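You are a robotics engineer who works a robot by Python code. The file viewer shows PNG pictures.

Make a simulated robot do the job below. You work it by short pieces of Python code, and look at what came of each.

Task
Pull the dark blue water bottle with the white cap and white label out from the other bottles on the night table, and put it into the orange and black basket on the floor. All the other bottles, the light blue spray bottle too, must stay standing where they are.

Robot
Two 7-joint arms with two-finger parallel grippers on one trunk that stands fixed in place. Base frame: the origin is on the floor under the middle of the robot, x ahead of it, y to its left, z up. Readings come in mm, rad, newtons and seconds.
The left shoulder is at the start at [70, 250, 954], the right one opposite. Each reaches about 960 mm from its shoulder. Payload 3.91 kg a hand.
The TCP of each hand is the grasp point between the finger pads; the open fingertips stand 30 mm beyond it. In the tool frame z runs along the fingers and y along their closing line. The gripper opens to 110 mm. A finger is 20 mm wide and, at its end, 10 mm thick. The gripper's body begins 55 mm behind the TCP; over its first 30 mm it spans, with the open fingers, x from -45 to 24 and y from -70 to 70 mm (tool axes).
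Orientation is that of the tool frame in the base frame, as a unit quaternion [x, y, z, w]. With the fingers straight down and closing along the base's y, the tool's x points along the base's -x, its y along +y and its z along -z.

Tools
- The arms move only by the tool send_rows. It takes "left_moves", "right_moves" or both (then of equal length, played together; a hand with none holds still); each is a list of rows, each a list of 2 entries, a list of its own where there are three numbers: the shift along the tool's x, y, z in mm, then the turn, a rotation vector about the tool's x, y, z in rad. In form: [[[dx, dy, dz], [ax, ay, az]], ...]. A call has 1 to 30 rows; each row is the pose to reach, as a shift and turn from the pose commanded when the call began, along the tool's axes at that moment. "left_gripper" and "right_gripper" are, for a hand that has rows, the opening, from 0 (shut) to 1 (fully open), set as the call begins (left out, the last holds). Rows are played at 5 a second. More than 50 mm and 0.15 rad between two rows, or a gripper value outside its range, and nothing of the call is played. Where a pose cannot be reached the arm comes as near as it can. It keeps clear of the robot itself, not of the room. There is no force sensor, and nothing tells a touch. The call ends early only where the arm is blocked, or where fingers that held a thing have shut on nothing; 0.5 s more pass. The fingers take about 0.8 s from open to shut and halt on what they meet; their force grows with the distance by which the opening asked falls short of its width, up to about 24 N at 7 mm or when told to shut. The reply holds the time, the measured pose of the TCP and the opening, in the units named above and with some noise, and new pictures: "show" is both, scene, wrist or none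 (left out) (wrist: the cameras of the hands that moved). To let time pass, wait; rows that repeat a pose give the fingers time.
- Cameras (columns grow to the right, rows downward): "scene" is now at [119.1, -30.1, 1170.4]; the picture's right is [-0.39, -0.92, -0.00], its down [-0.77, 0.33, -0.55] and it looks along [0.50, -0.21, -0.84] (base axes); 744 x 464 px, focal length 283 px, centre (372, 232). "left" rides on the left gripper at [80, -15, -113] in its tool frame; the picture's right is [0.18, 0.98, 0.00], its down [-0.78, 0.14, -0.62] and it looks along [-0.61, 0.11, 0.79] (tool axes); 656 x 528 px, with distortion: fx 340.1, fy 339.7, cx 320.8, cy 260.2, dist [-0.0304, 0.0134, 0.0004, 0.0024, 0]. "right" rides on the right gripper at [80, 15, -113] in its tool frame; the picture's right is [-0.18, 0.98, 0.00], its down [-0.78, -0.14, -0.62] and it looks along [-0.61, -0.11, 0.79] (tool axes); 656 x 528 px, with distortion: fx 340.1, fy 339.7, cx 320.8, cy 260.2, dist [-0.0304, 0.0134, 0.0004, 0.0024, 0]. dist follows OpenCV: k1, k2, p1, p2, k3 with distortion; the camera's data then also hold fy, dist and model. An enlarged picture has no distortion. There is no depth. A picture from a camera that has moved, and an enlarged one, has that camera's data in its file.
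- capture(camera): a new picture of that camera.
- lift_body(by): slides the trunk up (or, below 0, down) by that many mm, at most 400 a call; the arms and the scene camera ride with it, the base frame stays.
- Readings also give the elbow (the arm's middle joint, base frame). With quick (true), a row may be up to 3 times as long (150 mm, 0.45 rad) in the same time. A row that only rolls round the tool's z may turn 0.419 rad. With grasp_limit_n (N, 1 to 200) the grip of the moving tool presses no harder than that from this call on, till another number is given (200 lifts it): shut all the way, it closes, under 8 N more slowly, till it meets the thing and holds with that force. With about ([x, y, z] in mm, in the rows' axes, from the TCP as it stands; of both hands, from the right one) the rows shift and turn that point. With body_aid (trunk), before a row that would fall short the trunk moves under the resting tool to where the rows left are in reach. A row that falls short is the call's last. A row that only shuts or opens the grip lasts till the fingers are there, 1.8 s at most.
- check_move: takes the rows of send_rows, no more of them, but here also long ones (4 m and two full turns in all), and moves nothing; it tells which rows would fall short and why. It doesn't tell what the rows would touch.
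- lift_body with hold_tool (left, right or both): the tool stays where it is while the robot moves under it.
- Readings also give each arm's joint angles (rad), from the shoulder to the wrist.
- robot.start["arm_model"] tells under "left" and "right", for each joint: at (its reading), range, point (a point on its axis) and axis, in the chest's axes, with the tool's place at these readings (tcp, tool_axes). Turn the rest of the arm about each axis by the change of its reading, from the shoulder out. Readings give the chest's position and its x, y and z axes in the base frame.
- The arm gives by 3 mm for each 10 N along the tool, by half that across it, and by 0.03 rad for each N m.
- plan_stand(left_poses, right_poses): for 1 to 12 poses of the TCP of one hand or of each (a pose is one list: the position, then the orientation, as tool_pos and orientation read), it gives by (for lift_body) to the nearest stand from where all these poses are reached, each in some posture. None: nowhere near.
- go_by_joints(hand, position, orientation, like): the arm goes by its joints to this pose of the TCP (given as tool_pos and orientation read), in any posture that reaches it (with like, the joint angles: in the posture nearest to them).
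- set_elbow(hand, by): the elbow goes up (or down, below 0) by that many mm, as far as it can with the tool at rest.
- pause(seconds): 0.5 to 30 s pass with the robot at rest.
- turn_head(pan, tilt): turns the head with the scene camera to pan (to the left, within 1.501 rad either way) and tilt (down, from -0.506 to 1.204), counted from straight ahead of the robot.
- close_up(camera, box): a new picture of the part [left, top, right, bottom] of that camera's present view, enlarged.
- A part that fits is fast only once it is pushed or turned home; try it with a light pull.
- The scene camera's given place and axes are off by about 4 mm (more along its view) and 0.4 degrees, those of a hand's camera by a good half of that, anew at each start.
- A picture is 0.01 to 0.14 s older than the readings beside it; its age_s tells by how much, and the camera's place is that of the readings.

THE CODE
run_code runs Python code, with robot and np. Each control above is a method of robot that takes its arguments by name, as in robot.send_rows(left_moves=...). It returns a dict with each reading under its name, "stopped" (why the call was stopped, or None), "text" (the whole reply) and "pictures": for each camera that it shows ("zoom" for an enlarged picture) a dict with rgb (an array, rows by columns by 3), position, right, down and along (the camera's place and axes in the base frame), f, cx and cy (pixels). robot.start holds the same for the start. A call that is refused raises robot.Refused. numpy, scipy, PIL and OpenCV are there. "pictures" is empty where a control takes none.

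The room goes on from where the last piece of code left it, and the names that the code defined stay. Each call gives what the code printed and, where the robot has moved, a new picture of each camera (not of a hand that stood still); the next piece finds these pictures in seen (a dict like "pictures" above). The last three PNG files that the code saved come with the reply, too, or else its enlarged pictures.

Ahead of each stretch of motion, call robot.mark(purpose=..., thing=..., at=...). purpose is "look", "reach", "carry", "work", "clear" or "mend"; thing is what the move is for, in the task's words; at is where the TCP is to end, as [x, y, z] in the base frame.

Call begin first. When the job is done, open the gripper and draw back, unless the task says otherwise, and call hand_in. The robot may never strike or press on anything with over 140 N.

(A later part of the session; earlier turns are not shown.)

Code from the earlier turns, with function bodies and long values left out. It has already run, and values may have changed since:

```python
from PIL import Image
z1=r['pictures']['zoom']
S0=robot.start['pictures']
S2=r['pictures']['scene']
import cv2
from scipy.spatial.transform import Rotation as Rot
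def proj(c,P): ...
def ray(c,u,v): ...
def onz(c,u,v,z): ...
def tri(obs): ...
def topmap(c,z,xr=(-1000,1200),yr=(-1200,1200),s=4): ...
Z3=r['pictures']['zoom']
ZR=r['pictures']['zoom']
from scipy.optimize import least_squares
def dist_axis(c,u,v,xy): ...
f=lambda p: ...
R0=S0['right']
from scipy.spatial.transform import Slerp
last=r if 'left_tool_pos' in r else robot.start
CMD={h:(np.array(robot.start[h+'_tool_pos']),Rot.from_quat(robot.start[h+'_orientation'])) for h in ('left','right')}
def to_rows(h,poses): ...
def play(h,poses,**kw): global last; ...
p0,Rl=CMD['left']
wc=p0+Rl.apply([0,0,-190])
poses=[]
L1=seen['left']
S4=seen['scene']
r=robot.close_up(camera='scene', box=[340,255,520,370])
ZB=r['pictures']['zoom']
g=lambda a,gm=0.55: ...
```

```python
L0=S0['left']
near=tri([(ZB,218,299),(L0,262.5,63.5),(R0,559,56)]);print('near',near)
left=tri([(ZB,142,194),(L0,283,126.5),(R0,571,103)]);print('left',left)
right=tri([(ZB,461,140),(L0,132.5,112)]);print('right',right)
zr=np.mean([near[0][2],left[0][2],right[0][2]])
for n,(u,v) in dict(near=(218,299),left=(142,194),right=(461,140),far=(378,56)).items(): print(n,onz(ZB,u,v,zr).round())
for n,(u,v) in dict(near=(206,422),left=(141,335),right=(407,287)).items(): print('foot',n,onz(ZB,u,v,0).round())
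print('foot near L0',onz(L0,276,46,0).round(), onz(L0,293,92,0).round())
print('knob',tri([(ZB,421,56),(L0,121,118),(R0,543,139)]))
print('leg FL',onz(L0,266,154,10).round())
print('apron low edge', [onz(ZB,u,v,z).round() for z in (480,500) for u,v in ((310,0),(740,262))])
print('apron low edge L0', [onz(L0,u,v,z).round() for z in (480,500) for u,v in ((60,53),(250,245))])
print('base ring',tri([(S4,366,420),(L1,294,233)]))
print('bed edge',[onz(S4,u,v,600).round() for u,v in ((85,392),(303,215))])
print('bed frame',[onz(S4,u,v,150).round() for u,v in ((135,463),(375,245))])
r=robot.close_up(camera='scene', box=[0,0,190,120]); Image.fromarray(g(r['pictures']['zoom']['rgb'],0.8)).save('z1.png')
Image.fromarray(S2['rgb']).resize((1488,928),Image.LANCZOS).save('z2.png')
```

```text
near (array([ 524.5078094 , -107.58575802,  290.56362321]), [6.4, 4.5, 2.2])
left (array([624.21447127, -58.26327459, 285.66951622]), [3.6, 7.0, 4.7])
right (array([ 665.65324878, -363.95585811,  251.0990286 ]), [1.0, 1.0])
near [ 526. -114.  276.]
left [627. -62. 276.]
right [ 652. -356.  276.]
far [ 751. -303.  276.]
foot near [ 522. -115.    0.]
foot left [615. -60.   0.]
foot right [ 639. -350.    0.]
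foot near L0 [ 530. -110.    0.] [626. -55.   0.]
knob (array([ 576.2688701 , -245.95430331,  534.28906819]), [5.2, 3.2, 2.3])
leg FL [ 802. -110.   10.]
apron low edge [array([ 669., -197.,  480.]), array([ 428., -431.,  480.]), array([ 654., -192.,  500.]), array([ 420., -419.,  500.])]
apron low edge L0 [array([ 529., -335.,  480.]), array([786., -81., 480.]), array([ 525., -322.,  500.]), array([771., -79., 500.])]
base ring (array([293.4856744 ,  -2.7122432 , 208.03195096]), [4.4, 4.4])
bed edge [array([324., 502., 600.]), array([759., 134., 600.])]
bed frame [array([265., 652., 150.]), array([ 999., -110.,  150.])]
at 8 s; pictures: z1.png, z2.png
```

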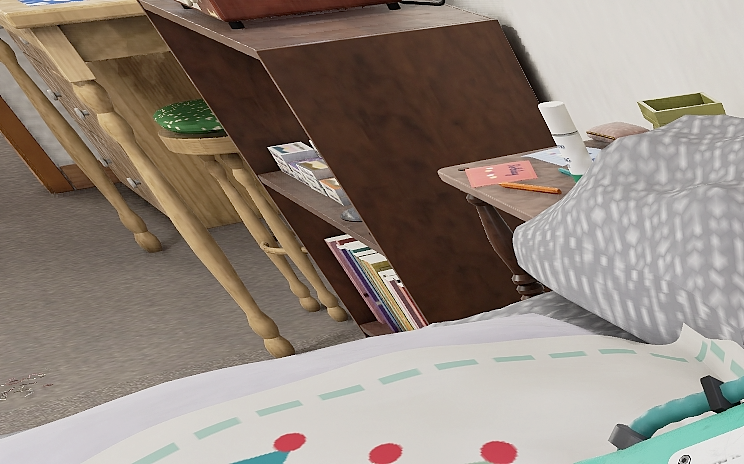

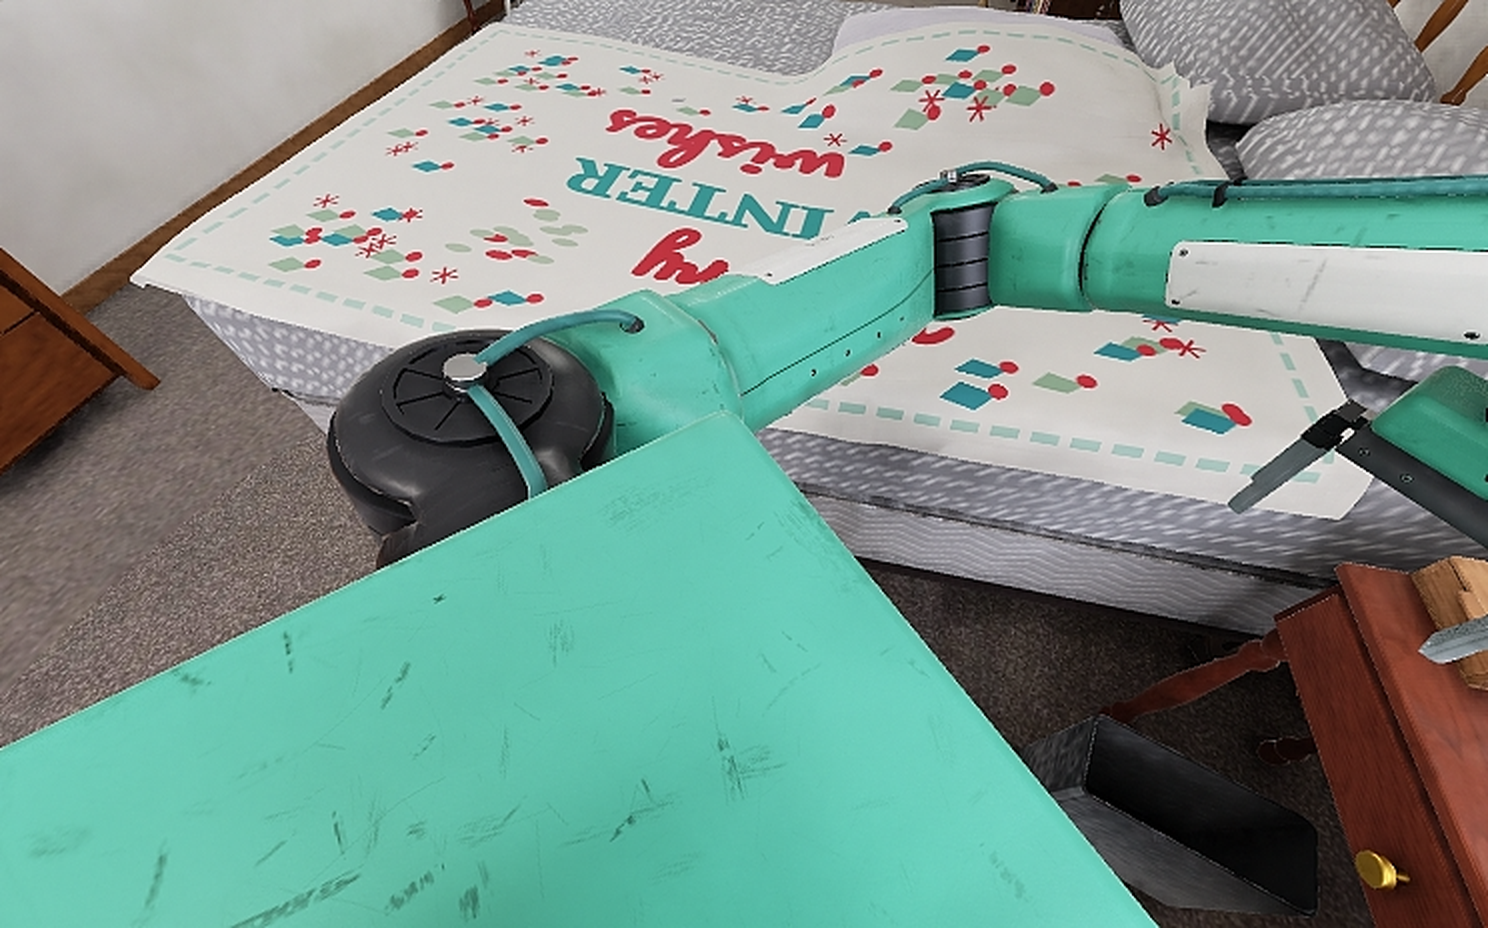

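```python
hemZ=[(0,166),(70,166),(130,195),(180,218),(270,214),(380,275),(440,313),(510,296),(560,340),(630,386),(715,383)]
hemR=[(80,241),(100,237),(118,237),(137,252),(200,278),(215,292),(222,310)]
for z in (560,600,640,680,720):
    a=np.array([onz(Z3,u,v,z) for u,v in hemZ]); b=np.array([onz(R0,u,v,z) for u,v in hemR])
    td=lambda a:[(int((p[0]+p[1])*.7071),int((p[0]-p[1])*.7071)) for p in a]
    print(z,'scene',td(a)); print('    wrist',td(b))
print('skirting', [ (lambda p:(p.round(),round((p[0]-p[1])*.7071)))(onz(R0,u,v,0)) for u,v in ((229,149),(270,173))])
def ori(yaw,tilt):
    return Rot.from_rotvec([0,0,np.radians(yaw)])*Rot.from_rotvec([0,-np.radians(tilt),0])*Rot.from_quat([0,1,0,0])
print(ori(-45,12).as_matrix().round(2))
P=lambda p,R:list(map(float,p))+R.as_quat().tolist()
print(robot.plan_stand(right_poses=[P([650,-655,840],ori(-45,12)),P([620,-625,990],ori(-45,12)),P([590,-125,560],ori(-62,12)),P([598,-130,240],ori(-62,12))])['text'])
```

```text
560 scene [(254, 1124), (199, 1169), (137, 1156), (88, 1149), (23, 1210), (-75, 1175), (-125, 1150), (-170, 1215), (-209, 1175), (-259, 1146), (-312, 1194)]
    wrist [(-268, 1127), (-242, 1099), (-217, 1081), (-181, 1094), (-68, 1088), (-31, 1105), (0, 1142)]
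600 scene [(243, 1058), (192, 1100), (133, 1089), (88, 1081), (27, 1139), (-65, 1106), (-111, 1083), (-153, 1144), (-190, 1106), (-236, 1079), (-286, 1124)]
    wrist [(-255, 1084), (-231, 1059), (-208, 1043), (-176, 1055), (-72, 1049), (-38, 1064), (-10, 1098)]
640 scene [(232, 993), (185, 1032), (130, 1021), (88, 1014), (31, 1068), (-54, 1037), (-98, 1015), (-137, 1072), (-171, 1037), (-214, 1012), (-261, 1054)]
    wrist [(-242, 1042), (-221, 1018), (-200, 1004), (-170, 1015), (-76, 1009), (-46, 1023), (-20, 1054)]
680 scene [(222, 927), (177, 963), (127, 953), (88, 947), (35, 997), (-44, 968), (-84, 948), (-120, 1001), (-152, 968), (-192, 945), (-235, 984)]
    wrist [(-229, 999), (-210, 978), (-191, 965), (-165, 975), (-81, 970), (-53, 982), (-30, 1010)]
720 scene [(211, 861), (170, 895), (124, 886), (88, 880), (39, 925), (-33, 899), (-70, 881), (-103, 929), (-133, 899), (-170, 878), (-209, 913)]
    wrist [(-216, 956), (-199, 938), (-183, 927), (-159, 935), (-85, 931), (-61, 942), (-40, 966)]
skirting [(array([ 674., -872.,    0.]), 1093), (array([ 772., -769.,    0.]), 1090)]
[[-0.69  0.71  0.15]
 [ 0.69  0.71 -0.15]
 [-0.21  0.   -0.98]]
by: -100.0
at 8 s; pictures: scene
```

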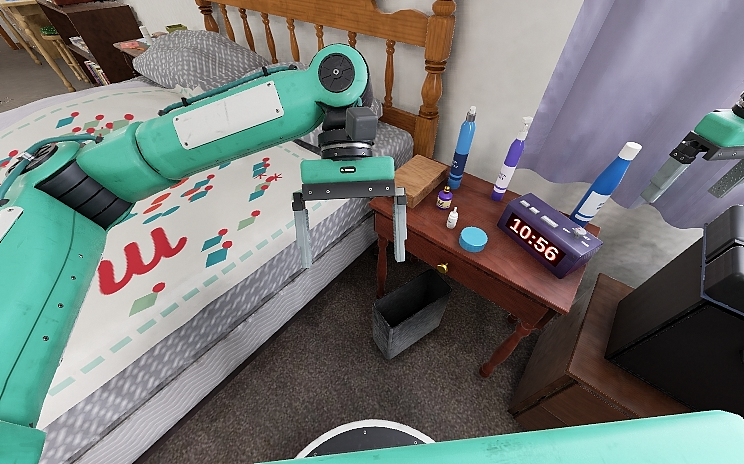

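```python
def line(h,p1,R1,n=None,step=35,astep=0.11,start=None):
    p0,Ra=start or CMD[h]; p1=np.array(p1,float)
    n=n or max(1,int(np.ceil(max(np.linalg.norm(p1-p0)/step,(Ra.inv()*R1).magnitude()/astep))))
    sl=Slerp([0,1],Rot.concatenate([Ra,R1]))
    return [(p0+(p1-p0)*s,sl(s)) for s in np.linspace(0,1,n+1)[1:]]
poses=line('left',[350,170,955],ori(0,-66))
c=robot.check_move(left_moves=to_rows('left',poses))['text']; print(c)
if c.startswith('every row'):
    robot.mark(purpose='look', thing='orange and black basket', at=[350,170,955])
    r=play('left',poses)
```

```text
every row is in reach
None
t: 9.9
left_tool_pos: [347.9, 170.1, 954.8]
left_orientation: [-0.003, 0.838, -0.001, -0.545]
left_gripper_width: 109.9
left_joint angles: [1.449, 0.716, -1.196, 1.96, 2.836, -1.993, 1.737]
left_elbow: [384.8, 500.1, 921.3]
right_tool_pos: [445.8, -544.6, 910.9]
right_orientation: [-0.001, 1.0, 0.002, -0.002]
right_gripper_width: 110.2
right_joint angles: [1.129, 1.468, -0.679, 1.843, 1.655, -2.018, 0.374]
right_elbow: [128.1, -649.0, 943.0]
left joints allow a turn about the tool's z of: [4.712, -1.396]
trunk travel left (down, up): [-389.0, 551.0]
chest position: [2.2, -0.1, 950.4]
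chest axes: [[1.0, 0.0, -0.0031], [0.0, 1.0, 0.0012], [0.0031, -0.0012, 1.0]]
head pan, tilt: [-0.099, 0.82]
at 10 s; pictures: scene, left
```

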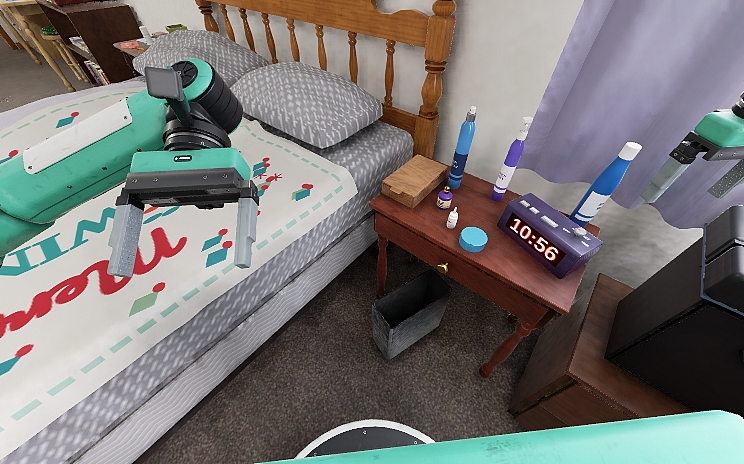

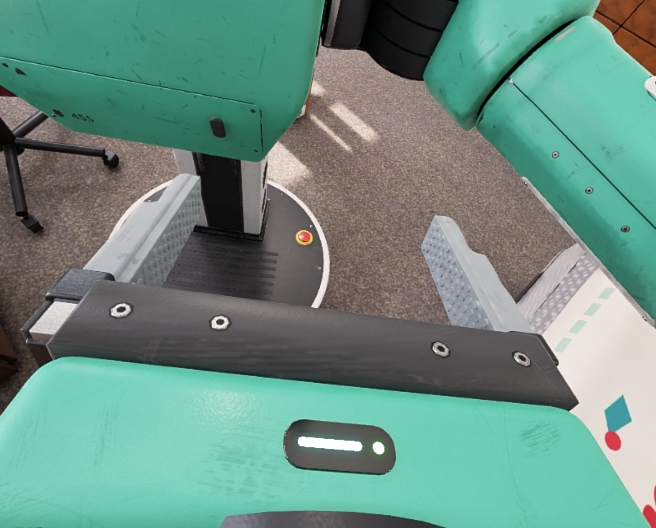

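```python
L2=seen['left']
r=robot.close_up(camera='left', box=[250,60,370,156]); ZL=r['pictures']['zoom']
Image.fromarray(ZL['rgb']).save('z1.png')
print(onz(L2,303,116,0), onz(L2,280,145,0))
Image.fromarray(topmap(L2,0,xr=(-1800,600))).save('floor.png')
```

```text
[-909.83525589  152.77323913    0.        ] [-700.17867333   73.9848656     0.        ]
at 10 s; pictures: z1.png, floor.png
```

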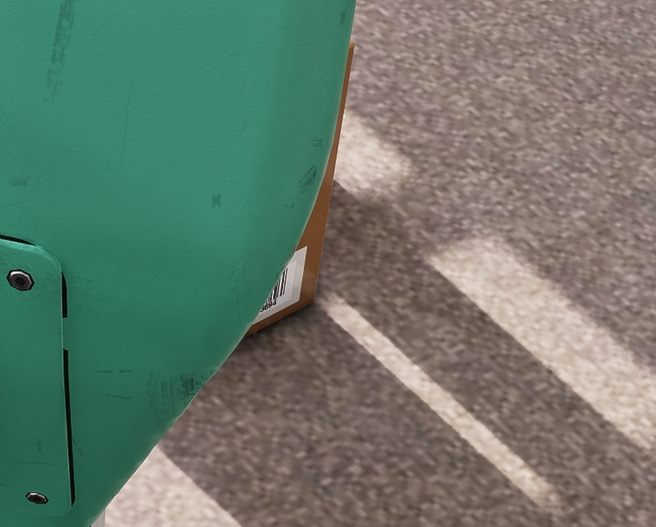

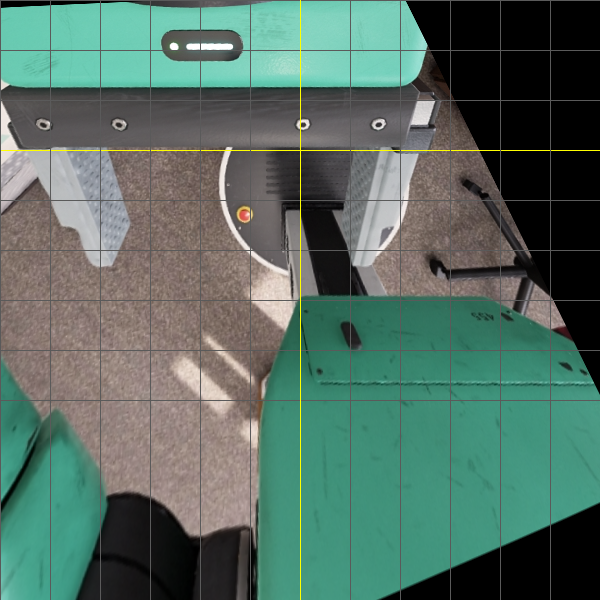

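```python
Rg=ori(-45,12)
pre=np.array([648,-653,841])-Rg.apply([0,0,65])
poses=line('right',pre,Rg,step=30)
c=robot.check_move(right_moves=to_rows('right',poses))['text']; print(c,pre)
if c.startswith('every row'):
    robot.mark(purpose='reach', thing='dark blue water bottle', at=pre.round().tolist())
    r=play('right',poses,right_gripper=0.65)
```

```text
every row is in reach [ 638.44397518 -643.44397518  904.57959405]
None
t: 12.4
left_tool_pos: [348.0, 170.5, 954.3]
left_orientation: [-0.002, 0.838, 0.001, -0.545]
left_gripper_width: 109.9
left_joint angles: [1.443, 0.717, -1.197, 1.963, 2.829, -1.993, 1.733]
left_elbow: [380.8, 497.7, 920.5]
right_tool_pos: [637.0, -642.7, 906.8]
right_orientation: [0.378, 0.92, -0.041, 0.099]
right_gripper_width: 71.9
right_joint angles: [1.388, 1.068, -0.838, 1.183, 1.082, -1.894, 0.717]
right_elbow: [274.2, -591.7, 930.5]
right joints allow a turn about the tool's z of: [2.269, -3.665]
trunk travel left (down, up): [-389.0, 551.0]
chest position: [3.4, -1.1, 953.4]
chest axes: [[1.0, 0.0001, -0.0038], [-0.0001, 1.0, 0.0011], [0.0038, -0.0011, 1.0]]
head pan, tilt: [-0.099, 0.82]
at 12 s; pictures: scene, right
```

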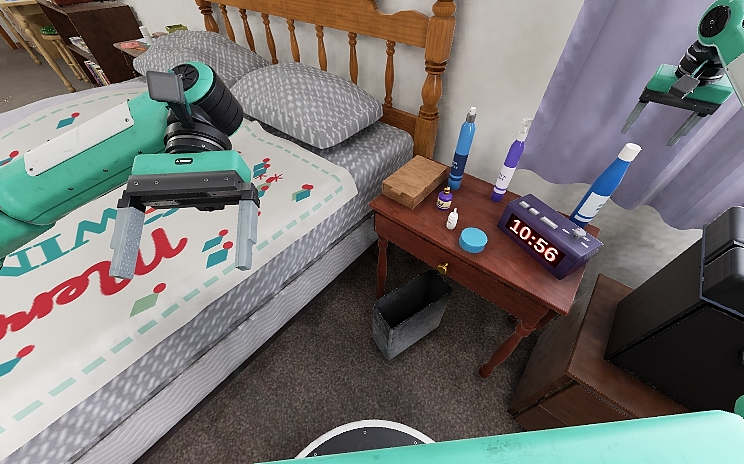

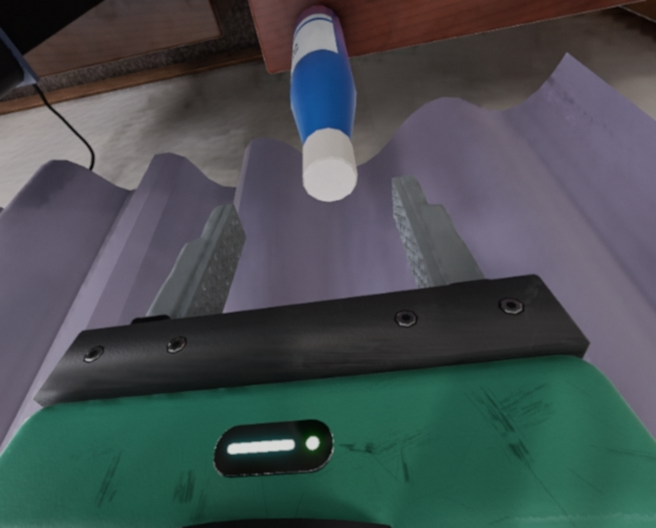

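```python
R1=seen['right']
ZC=robot.close_up(camera='right', box=[180,0,460,225])['pictures']['zoom']
Image.fromarray(ZC['rgb']).resize((1312,1056),Image.LANCZOS).save('z1.png')
ZS=robot.close_up(camera='scene', box=[560,70,740,190])['pictures']['zoom']
im=ZS['rgb'].copy()
pm=np.array(last['right_tool_pos']);Rm=Rot.from_quat(last['right_orientation'])
for y in (-36,36):
  for x in (-10,10):
    uv,_=proj(ZS,pm+Rm.apply([x,y,30])); cv2.circle(im,tuple(uv[0].round().astype(int).tolist()),2,(255,0,0),-1)
    print(x,y,proj(R1,pm+Rm.apply([x,y,30]))[0].round())
Image.fromarray(im).save('z2.png')
print(tri([(R1,329.5,180),(Z3,459,80)]))
print(tri([(R1,329.5,180),(z1,595,81)]))
for z in (835,840,845,850): a=onz(R1,302,182,z);b=onz(R1,357,178,z);print(z,((a+b)/2).round(1),np.linalg.norm(a-b))
```

```text
-10 -36 [[255. 237.]]
10 -36 [[243. 203.]]
-10 36 [[397. 215.]]
10 36 [[395. 177.]]
(array([ 648.41446848, -650.54989666,  846.21758243]), [2.5, 2.5])
(array([ 648.66765933, -650.95065097,  845.81277768]), [2.5, 2.5])
835 [ 655.9 -655.5  835. ] 32.91089616421829
840 [ 653.4 -652.7  840. ] 31.922580964091487
845 [ 651.  -649.8  845. ] 30.934265763964913
850 [ 648.5 -646.9  850. ] 29.945950563838196
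at 12 s; pictures: z1.png, z2.png
```

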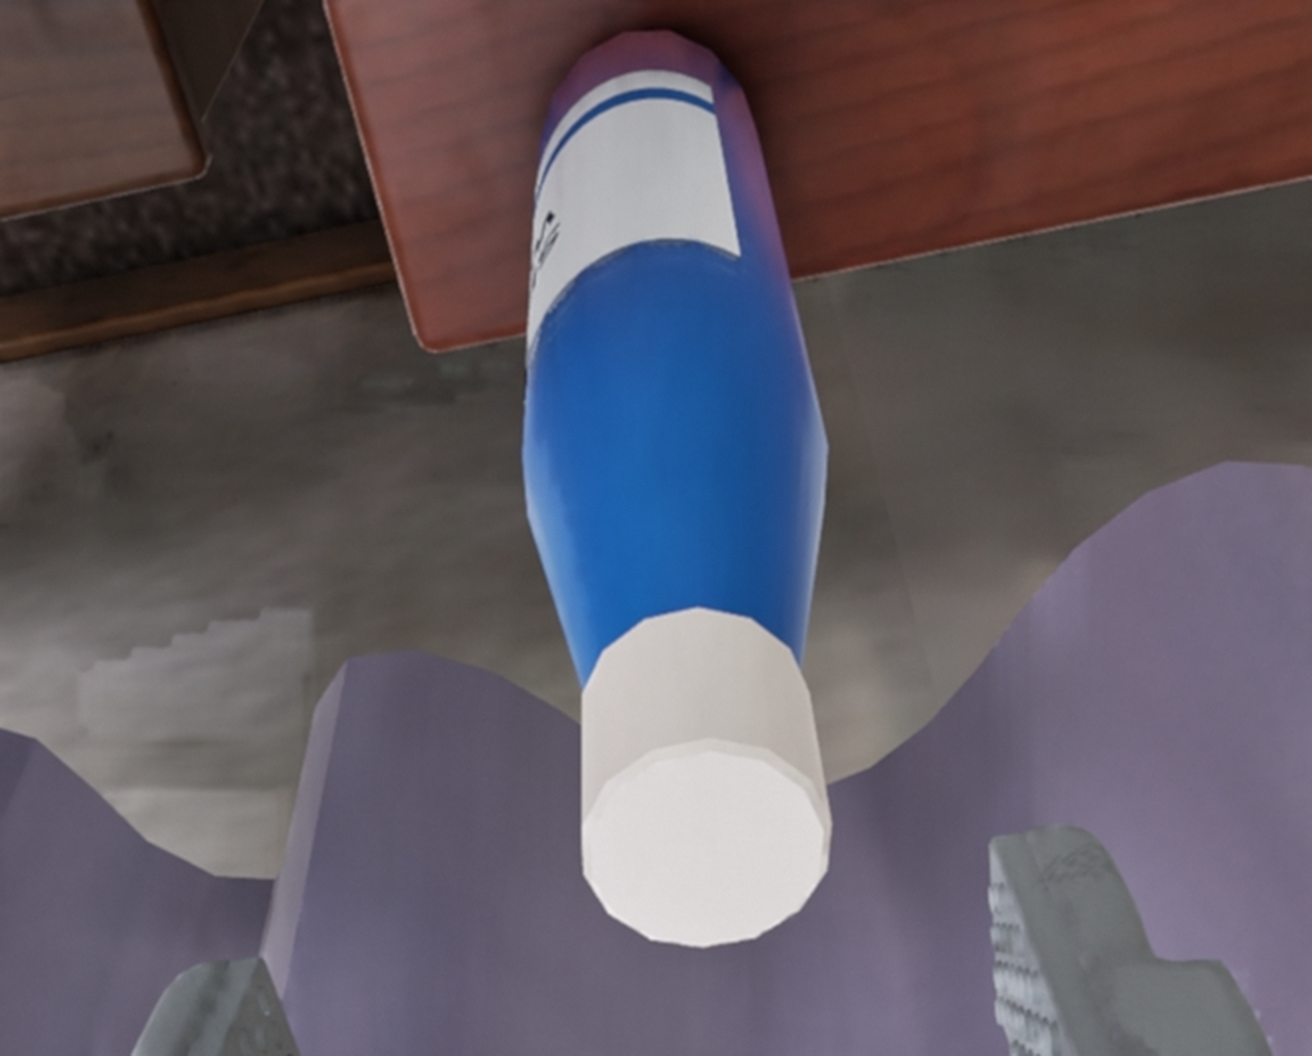

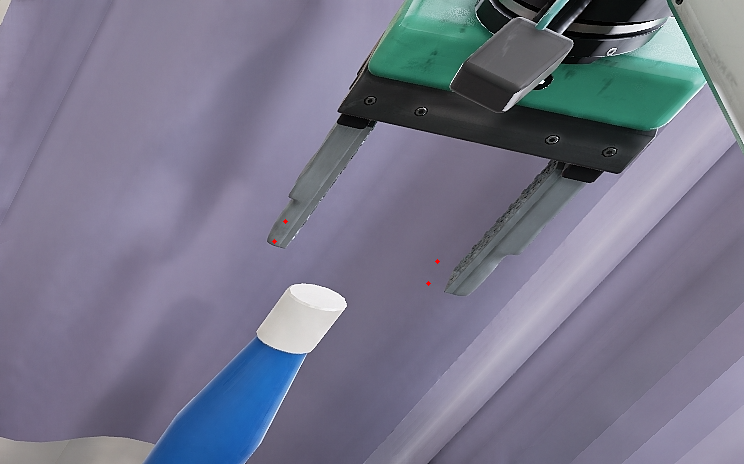

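```python
print(tri([(R1,329.5+6,180),(ZS,318-12,297-9)]))
print(tri([(R1,329.5+6,180),(ZS,318-12,297-5)]))
print('cap bottom', dist_axis(ZS,257-12,335-9,[650,-646]), dist_axis(ZS,309-12,350-9,[650,-646]))
b=onz(ZC,327,15,598);print('base front',b, b[:2]+23.5*np.array([.707,-.707]))
print('table corner',tri([(ZC,211,177),(ZR,143,205)]))
print(pm-CMD['right'][0], (CMD['right'][1].inv()*Rm).as_rotvec())
```

```text
(array([ 651.28331054, -645.61362128,  849.46129098]), [0.3, 0.3])
(array([ 652.20882967, -647.63117689,  846.55178432]), [1.0, 1.0])
cap bottom (np.float64(-15.00222309399777), np.float64(818.4515606244029)) (np.float64(11.771414274164613), np.float64(820.0658728340738))
base front [ 638.50492508 -627.66483302  598.        ] [ 655.11942508 -644.27933302]
table corner (array([ 628.34205657, -712.25624068,  601.09673718]), [1.3, 1.3])
[-1.44397518  0.74397518  2.22040595] [-0.0006071  -0.00519927 -0.00564992]
at 12 s; pictures: none, as the robot has not moved
```

```python
G=np.array([651,-645,842.])
robot.mark(purpose='reach', thing='dark blue water bottle', at=G.tolist())
p0=CMD['right'][0]
poses=[(p0+(G-p0)*s,Rg) for s in (0.25,0.55,0.82,1)]
r=play('right',poses)
if r['stopped'] is None and np.linalg.norm(np.array(r['right_tool_pos'])-G)<5:
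    r=play('right',[(G,Rg)],right_gripper=0)
```

```text
None
t: 13.8
left_tool_pos: [348.5, 171.1, 953.6]
left_orientation: [-0.002, 0.838, 0.0, -0.545]
left_gripper_width: 109.9
left_joint angles: [1.443, 0.717, -1.197, 1.963, 2.829, -1.993, 1.731]
left_elbow: [380.8, 497.7, 920.5]
right_tool_pos: [651.7, -643.4, 844.1]
right_orientation: [0.378, 0.92, -0.041, 0.099]
right_gripper_width: 71.9
right_joint angles: [1.292, 1.072, -0.871, 1.173, 1.101, -1.768, 0.735]
right_elbow: [271.9, -592.4, 909.1]
right joints allow a turn about the tool's z of: [2.443, -3.665]
trunk travel left (down, up): [-389.0, 551.0]
chest position: [3.5, -1.1, 953.6]
chest axes: [[1.0, 0.0, -0.0038], [0.0, 1.0, 0.001], [0.0038, -0.001, 1.0]]
head pan, tilt: [-0.099, 0.82]
None
t: 15.3
left_tool_pos: [348.7, 170.8, 953.6]
left_orientation: [-0.002, 0.838, 0.0, -0.546]
left_gripper_width: 109.9
left_joint angles: [1.443, 0.717, -1.197, 1.963, 2.829, -1.993, 1.733]
left_elbow: [380.8, 497.7, 920.5]
right_tool_pos: [651.4, -643.3, 843.6]
right_orientation: [0.382, 0.918, -0.041, 0.096]
right_gripper_width: 29.4
right_joint angles: [1.292, 1.07, -0.869, 1.173, 1.101, -1.773, 0.744]
right_elbow: [271.9, -592.4, 909.1]
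right joints allow a turn about the tool's z of: [2.443, -3.665]
trunk travel left (down, up): [-389.0, 551.0]
chest position: [3.7, -1.4, 953.5]
chest axes: [[1.0, 0.0, -0.0041], [0.0, 1.0, 0.0014], [0.0041, -0.0014, 1.0]]
head pan, tilt: [-0.099, 0.82]
at 15 s; pictures: scene, right
```

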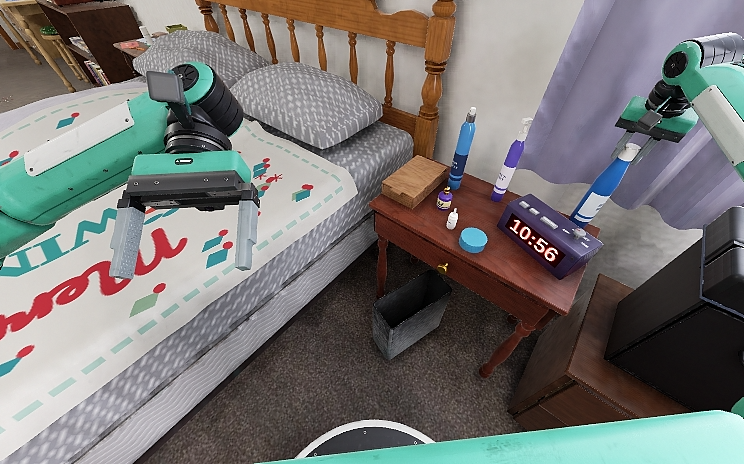

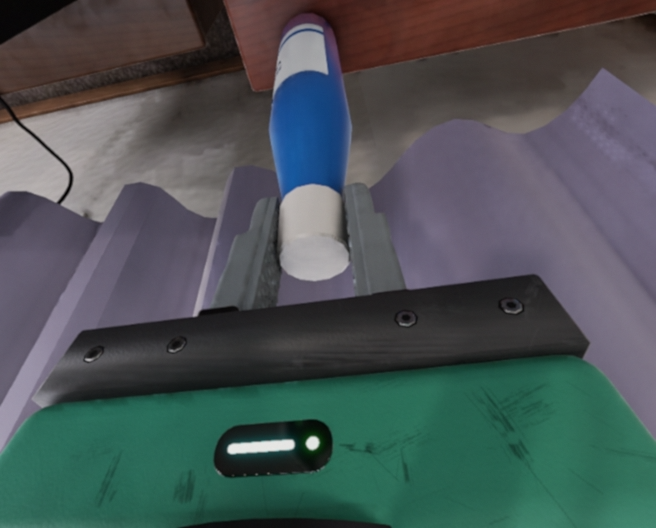

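```python
from scipy.interpolate import CubicSpline
Rgr=seen['right']
def spline(h,wps,n):
    pts=np.array([CMD[h][0]]+[w[0] for w in wps],float); Rs=Rot.concatenate([CMD[h][1]]+[w[1] for w in wps])
    s=np.r_[0,np.cumsum(np.linalg.norm(np.diff(pts,axis=0),axis=1))]
    cs=CubicSpline(s,pts,bc_type='natural'); sl=Slerp(s,Rs)
    w=np.minimum(1,np.minimum(np.arange(1,n+1),np.arange(n,0,-1))/3.0); u=np.minimum(np.cumsum(w)/w.sum()*s[-1],s[-1])
    return [(cs(x),sl(x)) for x in u]
wps=[([649,-643,915],Rg),([630,-610,982],Rg),([575,-480,995],ori(-45,12)),([525,-330,960],ori(-48,12)),([520,-190,870],ori(-54,12)),([550,-120,740],ori(-60,12)),([570,-105,640],ori(-62,12))]
poses=spline('right',wps,27)
print(np.array([p for p,_ in poses]).round())
print(robot.check_move(right_moves=to_rows('right',poses))['text'])
ZS=robot.close_up(camera='scene', box=[560,70,740,190])['pictures']['zoom']
```

```text
[[ 651. -646.  854.]
 [ 651. -646.  877.]
 [ 649. -644.  912.]
 [ 643. -634.  946.]
 [ 633. -617.  975.]
 [ 621. -592.  994.]
 [ 608. -561. 1001.]
 [ 594. -527. 1001.]
 [ 580. -492.  997.]
 [ 566. -458.  991.]
 [ 554. -425.  986.]
 [ 542. -393.  979.]
 [ 533. -361.  970.]
 [ 525. -329.  960.]
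 [ 520. -298.  946.]
 [ 517. -266.  930.]
 [ 516. -237.  910.]
 [ 517. -209.  888.]
 [ 521. -184.  863.]
 [ 527. -163.  836.]
 [ 534. -145.  806.]
 [ 542. -131.  774.]
 [ 550. -120.  742.]
 [ 557. -113.  708.]
 [ 564. -109.  674.]
 [ 568. -106.  651.]
 [ 570. -105.  640.]]
every row is in reach
at 15 s; pictures: scene, 033_zoom.png
```

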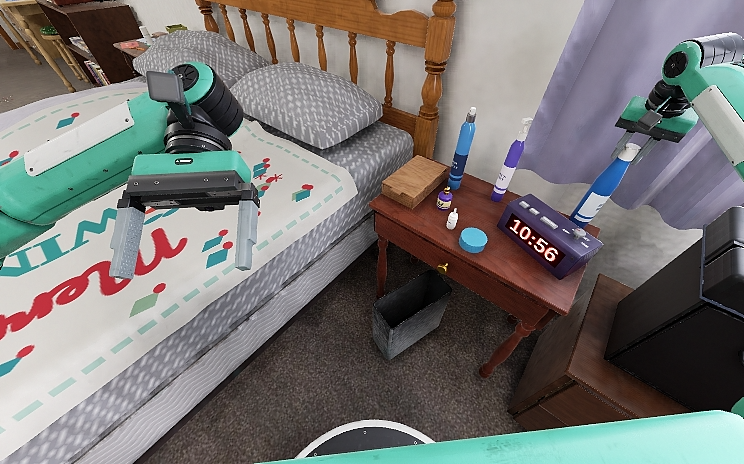

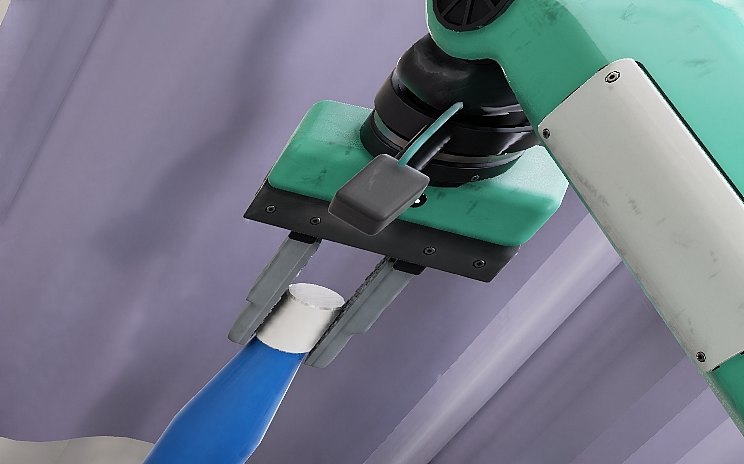

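```python
robot.mark(purpose='carry', thing='dark blue water bottle', at=[640,-630,965])
poses=[(np.array(p,float),Rg) for p in ([651,-645,852],[651,-645,874],[649,-643,908],[645,-637,942],[640,-630,965])]
r=play('right',poses)
```

```text
None
t: 16.8
left_tool_pos: [348.6, 170.8, 953.8]
left_orientation: [-0.002, 0.838, 0.0, -0.545]
left_gripper_width: 109.9
left_joint angles: [1.449, 0.717, -1.203, 1.963, 2.831, -1.991, 1.73]
left_elbow: [380.5, 495.7, 924.0]
right_tool_pos: [640.2, -630.3, 967.5]
right_orientation: [0.382, 0.918, -0.041, 0.096]
right_gripper_width: 29.4
right_joint angles: [1.552, 1.019, -0.904, 1.124, 1.077, -1.986, 0.716]
right_elbow: [292.4, -581.7, 961.4]
right joints allow a turn about the tool's z of: [2.269, -3.665]
trunk travel left (down, up): [-389.0, 551.0]
chest position: [3.6, -1.3, 953.2]
chest axes: [[1.0, 0.0, -0.004], [0.0, 1.0, 0.0013], [0.004, -0.0013, 1.0]]
head pan, tilt: [-0.099, 0.82]
at 17 s; pictures: scene, right
```

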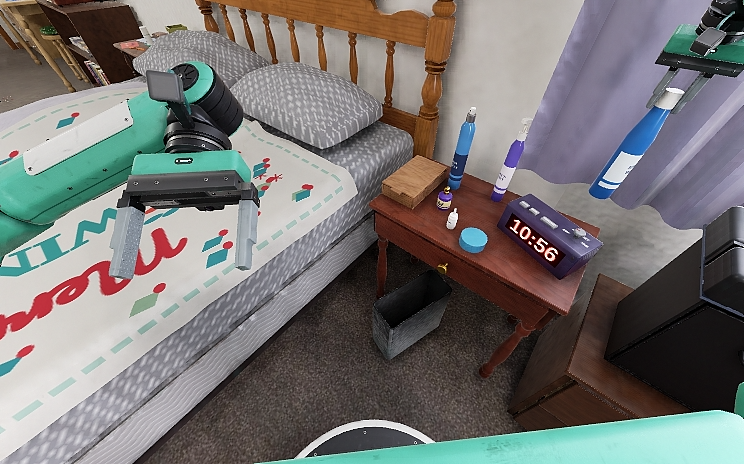

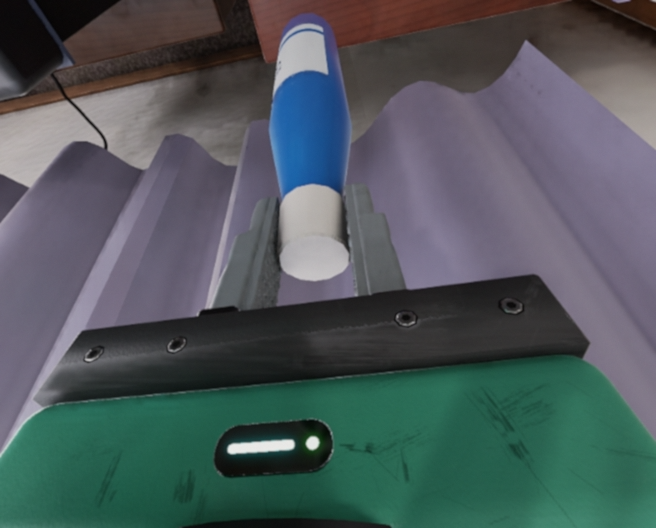

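```python
Rb=ori(-62,12)
wps=[([622,-590,990],Rg),([575,-480,995],ori(-45,12)),([525,-330,960],ori(-48,12)),([520,-190,870],ori(-54,12)),([548,-115,740],ori(-60,12)),([568,-98,630],Rb)]
poses=spline('right',wps,23)
c=robot.check_move(right_moves=to_rows('right',poses))['text']; print(c)
if c.startswith('every row'):
    robot.mark(purpose='carry', thing='dark blue water bottle', at=[568,-98,630])
    r=play('right',poses)
```

```text
every row is in reach
None
t: 22.4
left_tool_pos: [348.2, 171.6, 953.2]
left_orientation: [-0.002, 0.838, 0.0, -0.546]
left_gripper_width: 109.9
left_joint angles: [1.438, 0.716, -1.19, 1.965, 2.829, -1.993, 1.738]
left_elbow: [383.4, 497.6, 922.4]
right_tool_pos: [567.5, -97.9, 630.8]
right_orientation: [0.512, 0.852, -0.055, 0.091]
right_gripper_width: 29.4
right_joint angles: [1.477, 0.445, -1.803, 1.74, 1.288, -1.477, 2.428]
right_elbow: [439.6, -405.9, 914.5]
right joints allow a turn about the tool's z of: [0.524, -5.411]
trunk travel left (down, up): [-389.0, 551.0]
chest position: [4.2, -0.1, 953.3]
chest axes: [[1.0, 0.0, -0.0044], [0.0, 1.0, -0.0004], [0.0044, 0.0004, 1.0]]
head pan, tilt: [-0.099, 0.82]
at 22 s; pictures: scene, right
```

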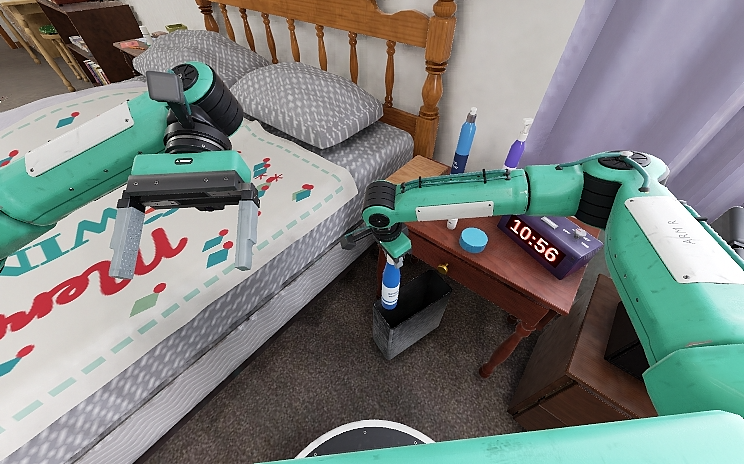

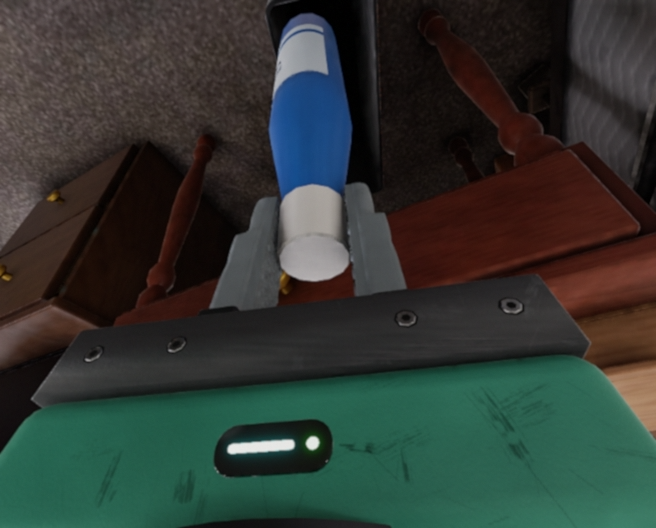

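```python
R2=seen['right']
ZW=robot.close_up(camera='right', box=[190,0,470,225])['pictures']['zoom']
Image.fromarray(g(ZW['rgb'],0.5)).resize((1312,1056),Image.LANCZOS).save('z1.png')
ZS=robot.close_up(camera='scene', box=[300,215,530,365])['pictures']['zoom']
Image.fromarray(g(ZS['rgb'],0.7)).resize((1488,928),Image.LANCZOS).save('z2.png')
M=robot.start['arm_model']['right']
def fk(q,chest):
    Rr=Rot.identity();t=np.zeros(3);pts=[]
    for i in range(7):
        p=Rr.apply(M['point'][i])+t;a=Rr.apply(M['axis'][i]);pts.append(p)
        Q=Rot.from_rotvec(a/np.linalg.norm(a)*(q[i]-M['at'][i]));Rr=Q*Rr;t=Q.apply(t-p)+p
    tcp=Rr.apply(M['tcp'])+t
    return np.array(pts)+chest,tcp+chest,Rr*Rot.from_matrix(np.array(M['tool_axes']).T)
def ik(q0,p,R,chest):
    def f(q):
        _,t,Rt=fk(q,chest);return np.r_[t-p,300*(R.inv()*Rt).as_rotvec(),3*(q-q0)]
    lo,hi=np.array(M['range']).T
    s=least_squares(f,np.clip(q0,lo+1e-4,hi-1e-4),bounds=(lo,hi));return s.x,np.linalg.norm(s.fun[:6])
for dz in (0,-40,-80):
    q=np.array(last['right_joint angles']);ch=np.array(last['chest position'])+[0,0,dz]
    print('dz',dz)
    for z in (560,480,400,320,280,250):
        q,e=ik(q,np.array([596,-128,z+5.]),Rb,ch);pts,_,_=fk(q,ch)
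        print(z,round(e,1),q.round(2),'elbow',pts[3].round(),'mid',pts[4].round(),'wrist',pts[5].round())
print(robot.check_move(right_moves=to_rows('right',[([596,-128,z],Rb) for z in (560,480,400,320,280,260,245)]))['text'])
```

```text
dz 0
560 0.0 [ 1.39  0.46 -1.85  1.59  1.23 -1.36  2.32] elbow [ 432. -407.  883.] mid [ 490. -312.  838.] wrist [577. -93. 751.]
480 0.0 [ 1.27  0.4  -1.9   1.46  1.15 -1.25  2.31] elbow [ 428. -388.  839.] mid [ 488. -300.  782.] wrist [577. -93. 671.]
400 0.0 [ 1.15  0.33 -1.93  1.28  1.1  -1.13  2.27] elbow [ 420. -361.  794.] mid [ 481. -283.  726.] wrist [577. -93. 591.]
320 0.0 [ 1.03  0.23 -1.95  1.03  1.09 -1.01  2.2 ] elbow [ 405. -322.  746.] mid [ 470. -258.  668.] wrist [577. -93. 511.]
280 0.0 [ 0.96  0.16 -1.94  0.86  1.1  -0.94  2.13] elbow [ 392. -296.  720.] mid [ 461. -241.  638.] wrist [577. -93. 471.]
250 0.0 [ 0.9   0.1  -1.93  0.7   1.12 -0.89  2.06] elbow [ 379. -270.  700.] mid [ 451. -224.  615.] wrist [577. -93. 441.]
dz -40
560 0.0 [ 1.44  0.48 -1.82  1.64  1.27 -1.41  2.32] elbow [ 432. -415.  863.] mid [ 491. -317.  826.] wrist [577. -93. 751.]
480 0.0 [ 1.33  0.43 -1.87  1.53  1.18 -1.3   2.32] elbow [ 430. -399.  821.] mid [ 489. -307.  770.] wrist [577. -93. 671.]
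400 0.0 [ 1.21  0.37 -1.91  1.38  1.12 -1.19  2.29] elbow [ 425. -375.  776.] mid [ 485. -292.  714.] wrist [577. -93. 591.]
320 0.0 [ 1.09  0.28 -1.94  1.16  1.09 -1.07  2.24] elbow [ 414. -343.  730.] mid [ 476. -271.  657.] wrist [577. -93. 511.]
280 0.0 [ 1.03  0.23 -1.94  1.03  1.08 -1.01  2.2 ] elbow [ 405. -322.  705.] mid [ 470. -258.  628.] wrist [577. -93. 471.]
250 0.0 [ 0.97  0.18 -1.94  0.9   1.09 -0.96  2.15] elbow [ 396. -303.  686.] mid [ 463. -245.  605.] wrist [577. -93. 441.]
dz -80
560 0.0 [ 1.49  0.49 -1.79  1.68  1.32 -1.46  2.32] elbow [ 431. -421.  844.] mid [ 491. -321.  813.] wrist [577. -93. 751.]
480 0.0 [ 1.38  0.46 -1.85  1.59  1.22 -1.36  2.32] elbow [ 431. -408.  802.] mid [ 490. -313.  758.] wrist [577. -93. 671.]
400 0.0 [ 1.27  0.4  -1.89  1.46  1.15 -1.25  2.31] elbow [ 428. -388.  758.] mid [ 487. -300.  702.] wrist [577. -93. 591.]
320 0.0 [ 1.15  0.33 -1.93  1.28  1.1  -1.14  2.27] elbow [ 420. -361.  713.] mid [ 481. -283.  645.] wrist [577. -93. 511.]
280 0.0 [ 1.09  0.29 -1.94  1.16  1.09 -1.08  2.24] elbow [ 413. -343.  690.] mid [ 476. -272.  616.] wrist [577. -93. 471.]
250 0.0 [ 1.04  0.25 -1.94  1.06  1.08 -1.03  2.21] elbow [ 407. -328.  671.] mid [ 471. -262.  595.] wrist [577. -93. 441.]
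every row is in reach
at 22 s; pictures: scene, z1.png, z2.png
```

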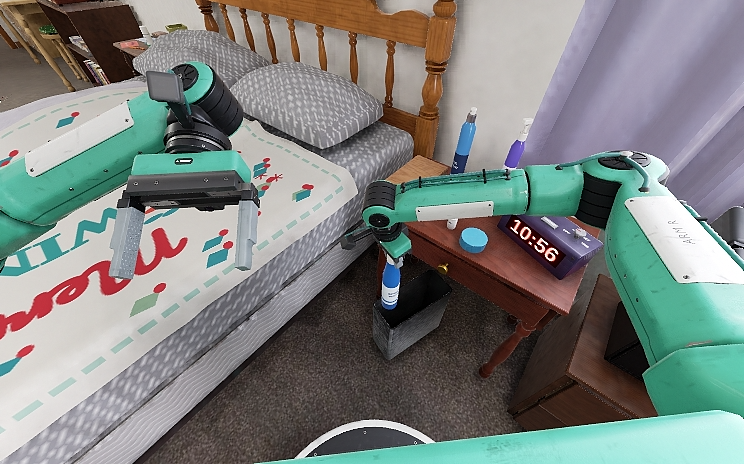

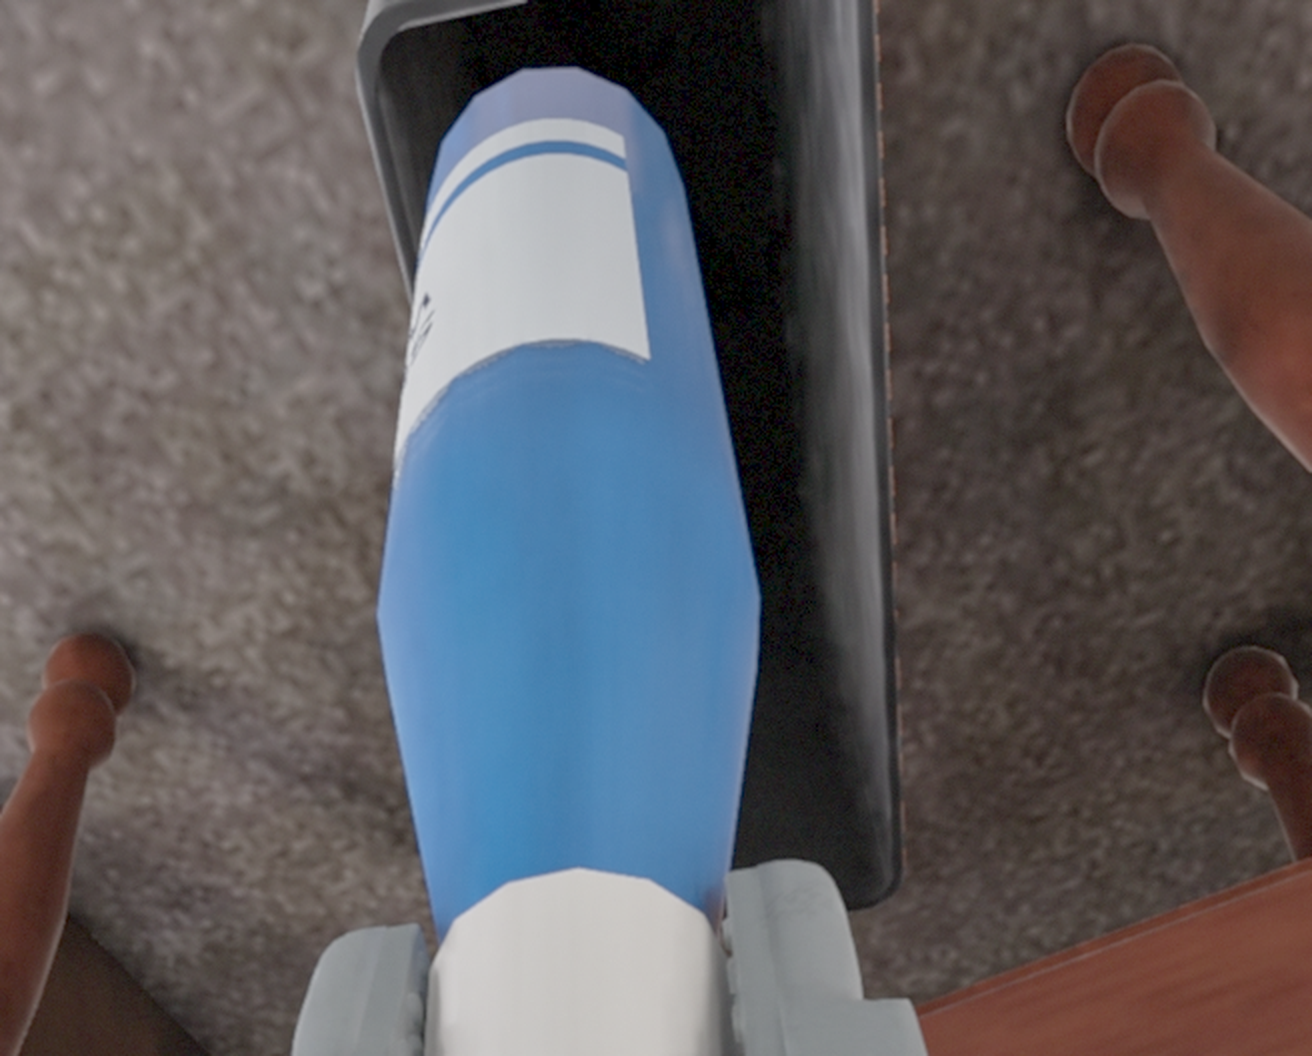

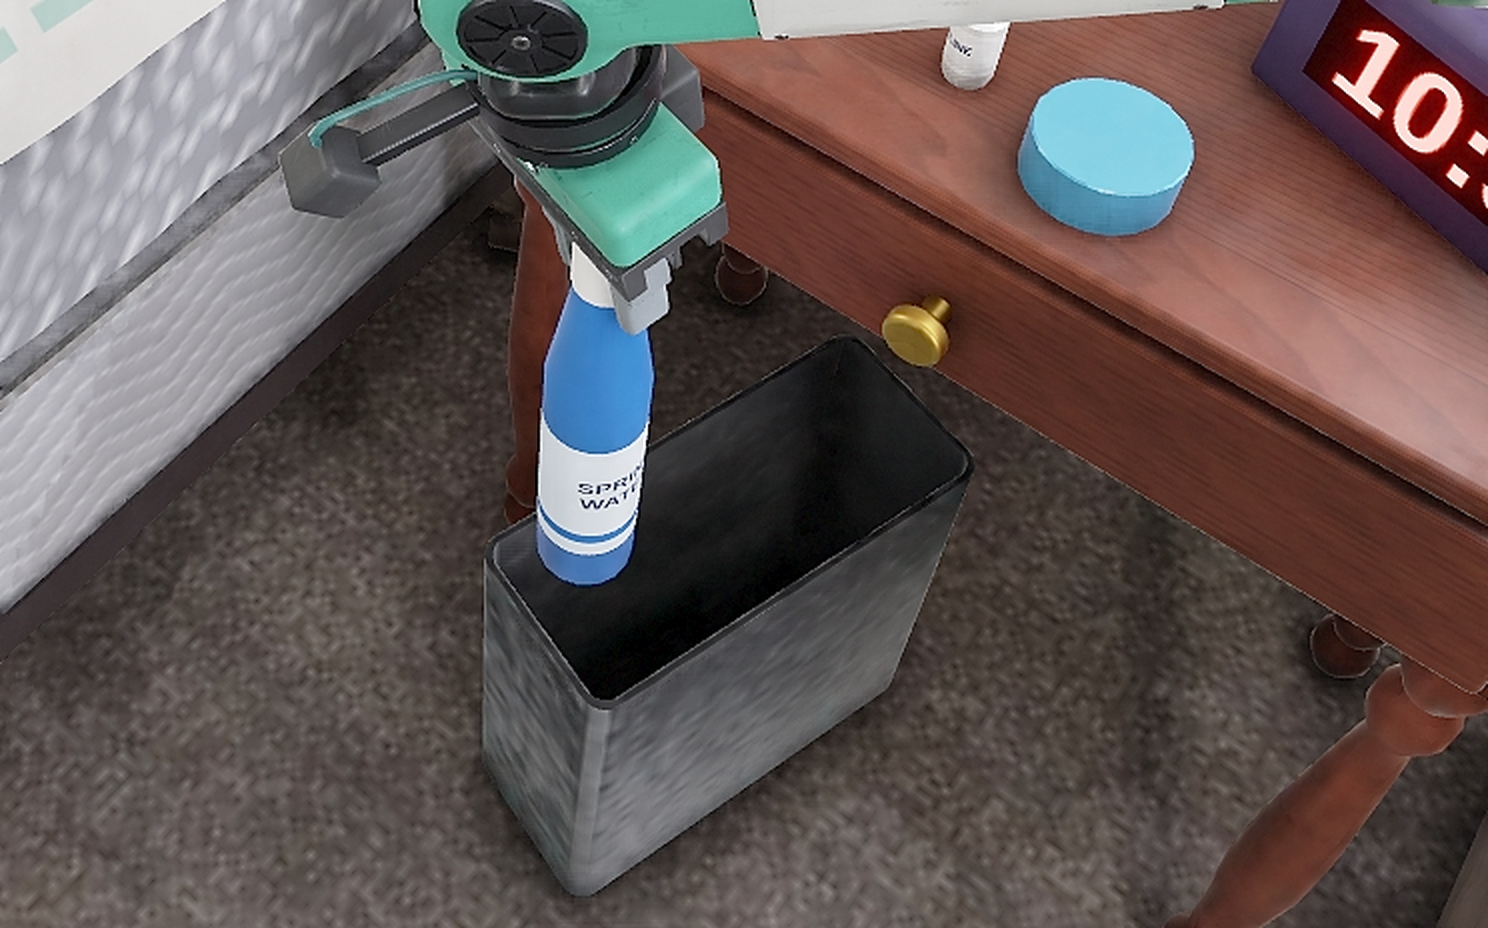

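```python
print('near',tri([(ZW,187,14),(ZS,301,352)]))
print('far',tri([(ZW,444,447),(ZS,423,170)]))
print('near3',tri([(ZW,187,14),(ZS,301,352),(L0,262.5,64.5),(R0,559,56)]))
u=np.array([.4695,-.8829]);v=np.array([.8829,.4695])
uv_=lambda p:(round(p[:2]@u),round(p[:2]@v),round(p[2]))
for z in (270,280,290):
    print(z,'left inner',[uv_(onz(ZW,a,b,z)) for a,b in ((190,40),(209,130))],'right inner',[uv_(onz(ZW,a,b,z)) for a,b in ((430,5),(445,420))],'end inner',[uv_(onz(ZW,a,b,z)) for a,b in ((205,13),(260,1))])
    print('   scene inner',[uv_(onz(ZS,a/2,b/2,z)) for a,b in ((620,696),(960,473),(505,538),(830,347),(496,565),(590,694))])
print('tcp',uv_(np.array(last['right_tool_pos'])),'goal',uv_(np.array([596,-128,250])))
pm=np.array(last['right_tool_pos'])
print('bottle in scene',dist_axis(ZS,270,220,pm[:2]),dist_axis(ZS,323,220,pm[:2]),dist_axis(ZS,268,272,pm[:2]),dist_axis(ZS,317,275,pm[:2]),dist_axis(ZS,291,291,pm[:2]-[23,-4]))
print('bottle in wrist',[np.round(dist_axis(ZW,a,b,pm[:2]),1) for a,b in ((189,305),(381,300),(216,90),(342,92))])
print('knob',tri([(ZS,457,168),(R2,284,284)]))
```

```text
near (array([ 525.83607077, -111.79157521,  280.07508428]), [2.1, 2.1])
far (array([ 747.37450948, -301.70826749,  280.8264351 ]), [2.8, 2.8])
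near3 (array([ 525.558171  , -107.49382399,  291.08288878]), [0.5, 6.2, 4.8, 1.6])
270 left inner [(356, 409, 270), (395, 408, 270)] right inner [(363, 525, 270), (605, 523, 270)] end inner [(347, 419, 270), (347, 446, 270)]
   scene inner [(362, 413, 270), (613, 411, 270), (363, 526, 270), (609, 523, 270), (349, 515, 270), (349, 423, 270)]
280 left inner [(353, 411, 280), (392, 409, 280)] right inner [(360, 524, 280), (598, 521, 280)] end inner [(345, 421, 280), (345, 447, 280)]
   scene inner [(358, 410, 280), (607, 408, 280), (360, 521, 280), (603, 518, 280), (346, 510, 280), (346, 420, 280)]
290 left inner [(351, 412, 290), (389, 411, 290)] right inner [(358, 522, 290), (590, 520, 290)] end inner [(343, 422, 290), (343, 447, 290)]
   scene inner [(355, 406, 290), (601, 405, 290), (357, 517, 290), (597, 514, 290), (343, 506, 290), (343, 416, 290)]
tcp (353, 455, 631) goal (393, 466, 250)
bottle in scene (np.float64(-17.51564484553009), np.float64(477.0979873566022)) (np.float64(31.30017908633691), np.float64(487.8764926611361)) (np.float64(-16.923775500351866), np.float64(379.0420084093648)) (np.float64(32.558229413215486), np.float64(385.76462576339907)) (np.float64(6.842386057162173), np.float64(387.27981208130757))
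bottle in wrist [array([ 26.8, 548.5]), array([-20.7, 546.2]), array([ 26.2, 396.7]), array([-20.9, 398.7])]
knob (array([ 580.72018555, -252.8039665 ,  533.09762504]), [6.6, 6.6])
at 22 s; pictures: none, as the robot has not moved
```

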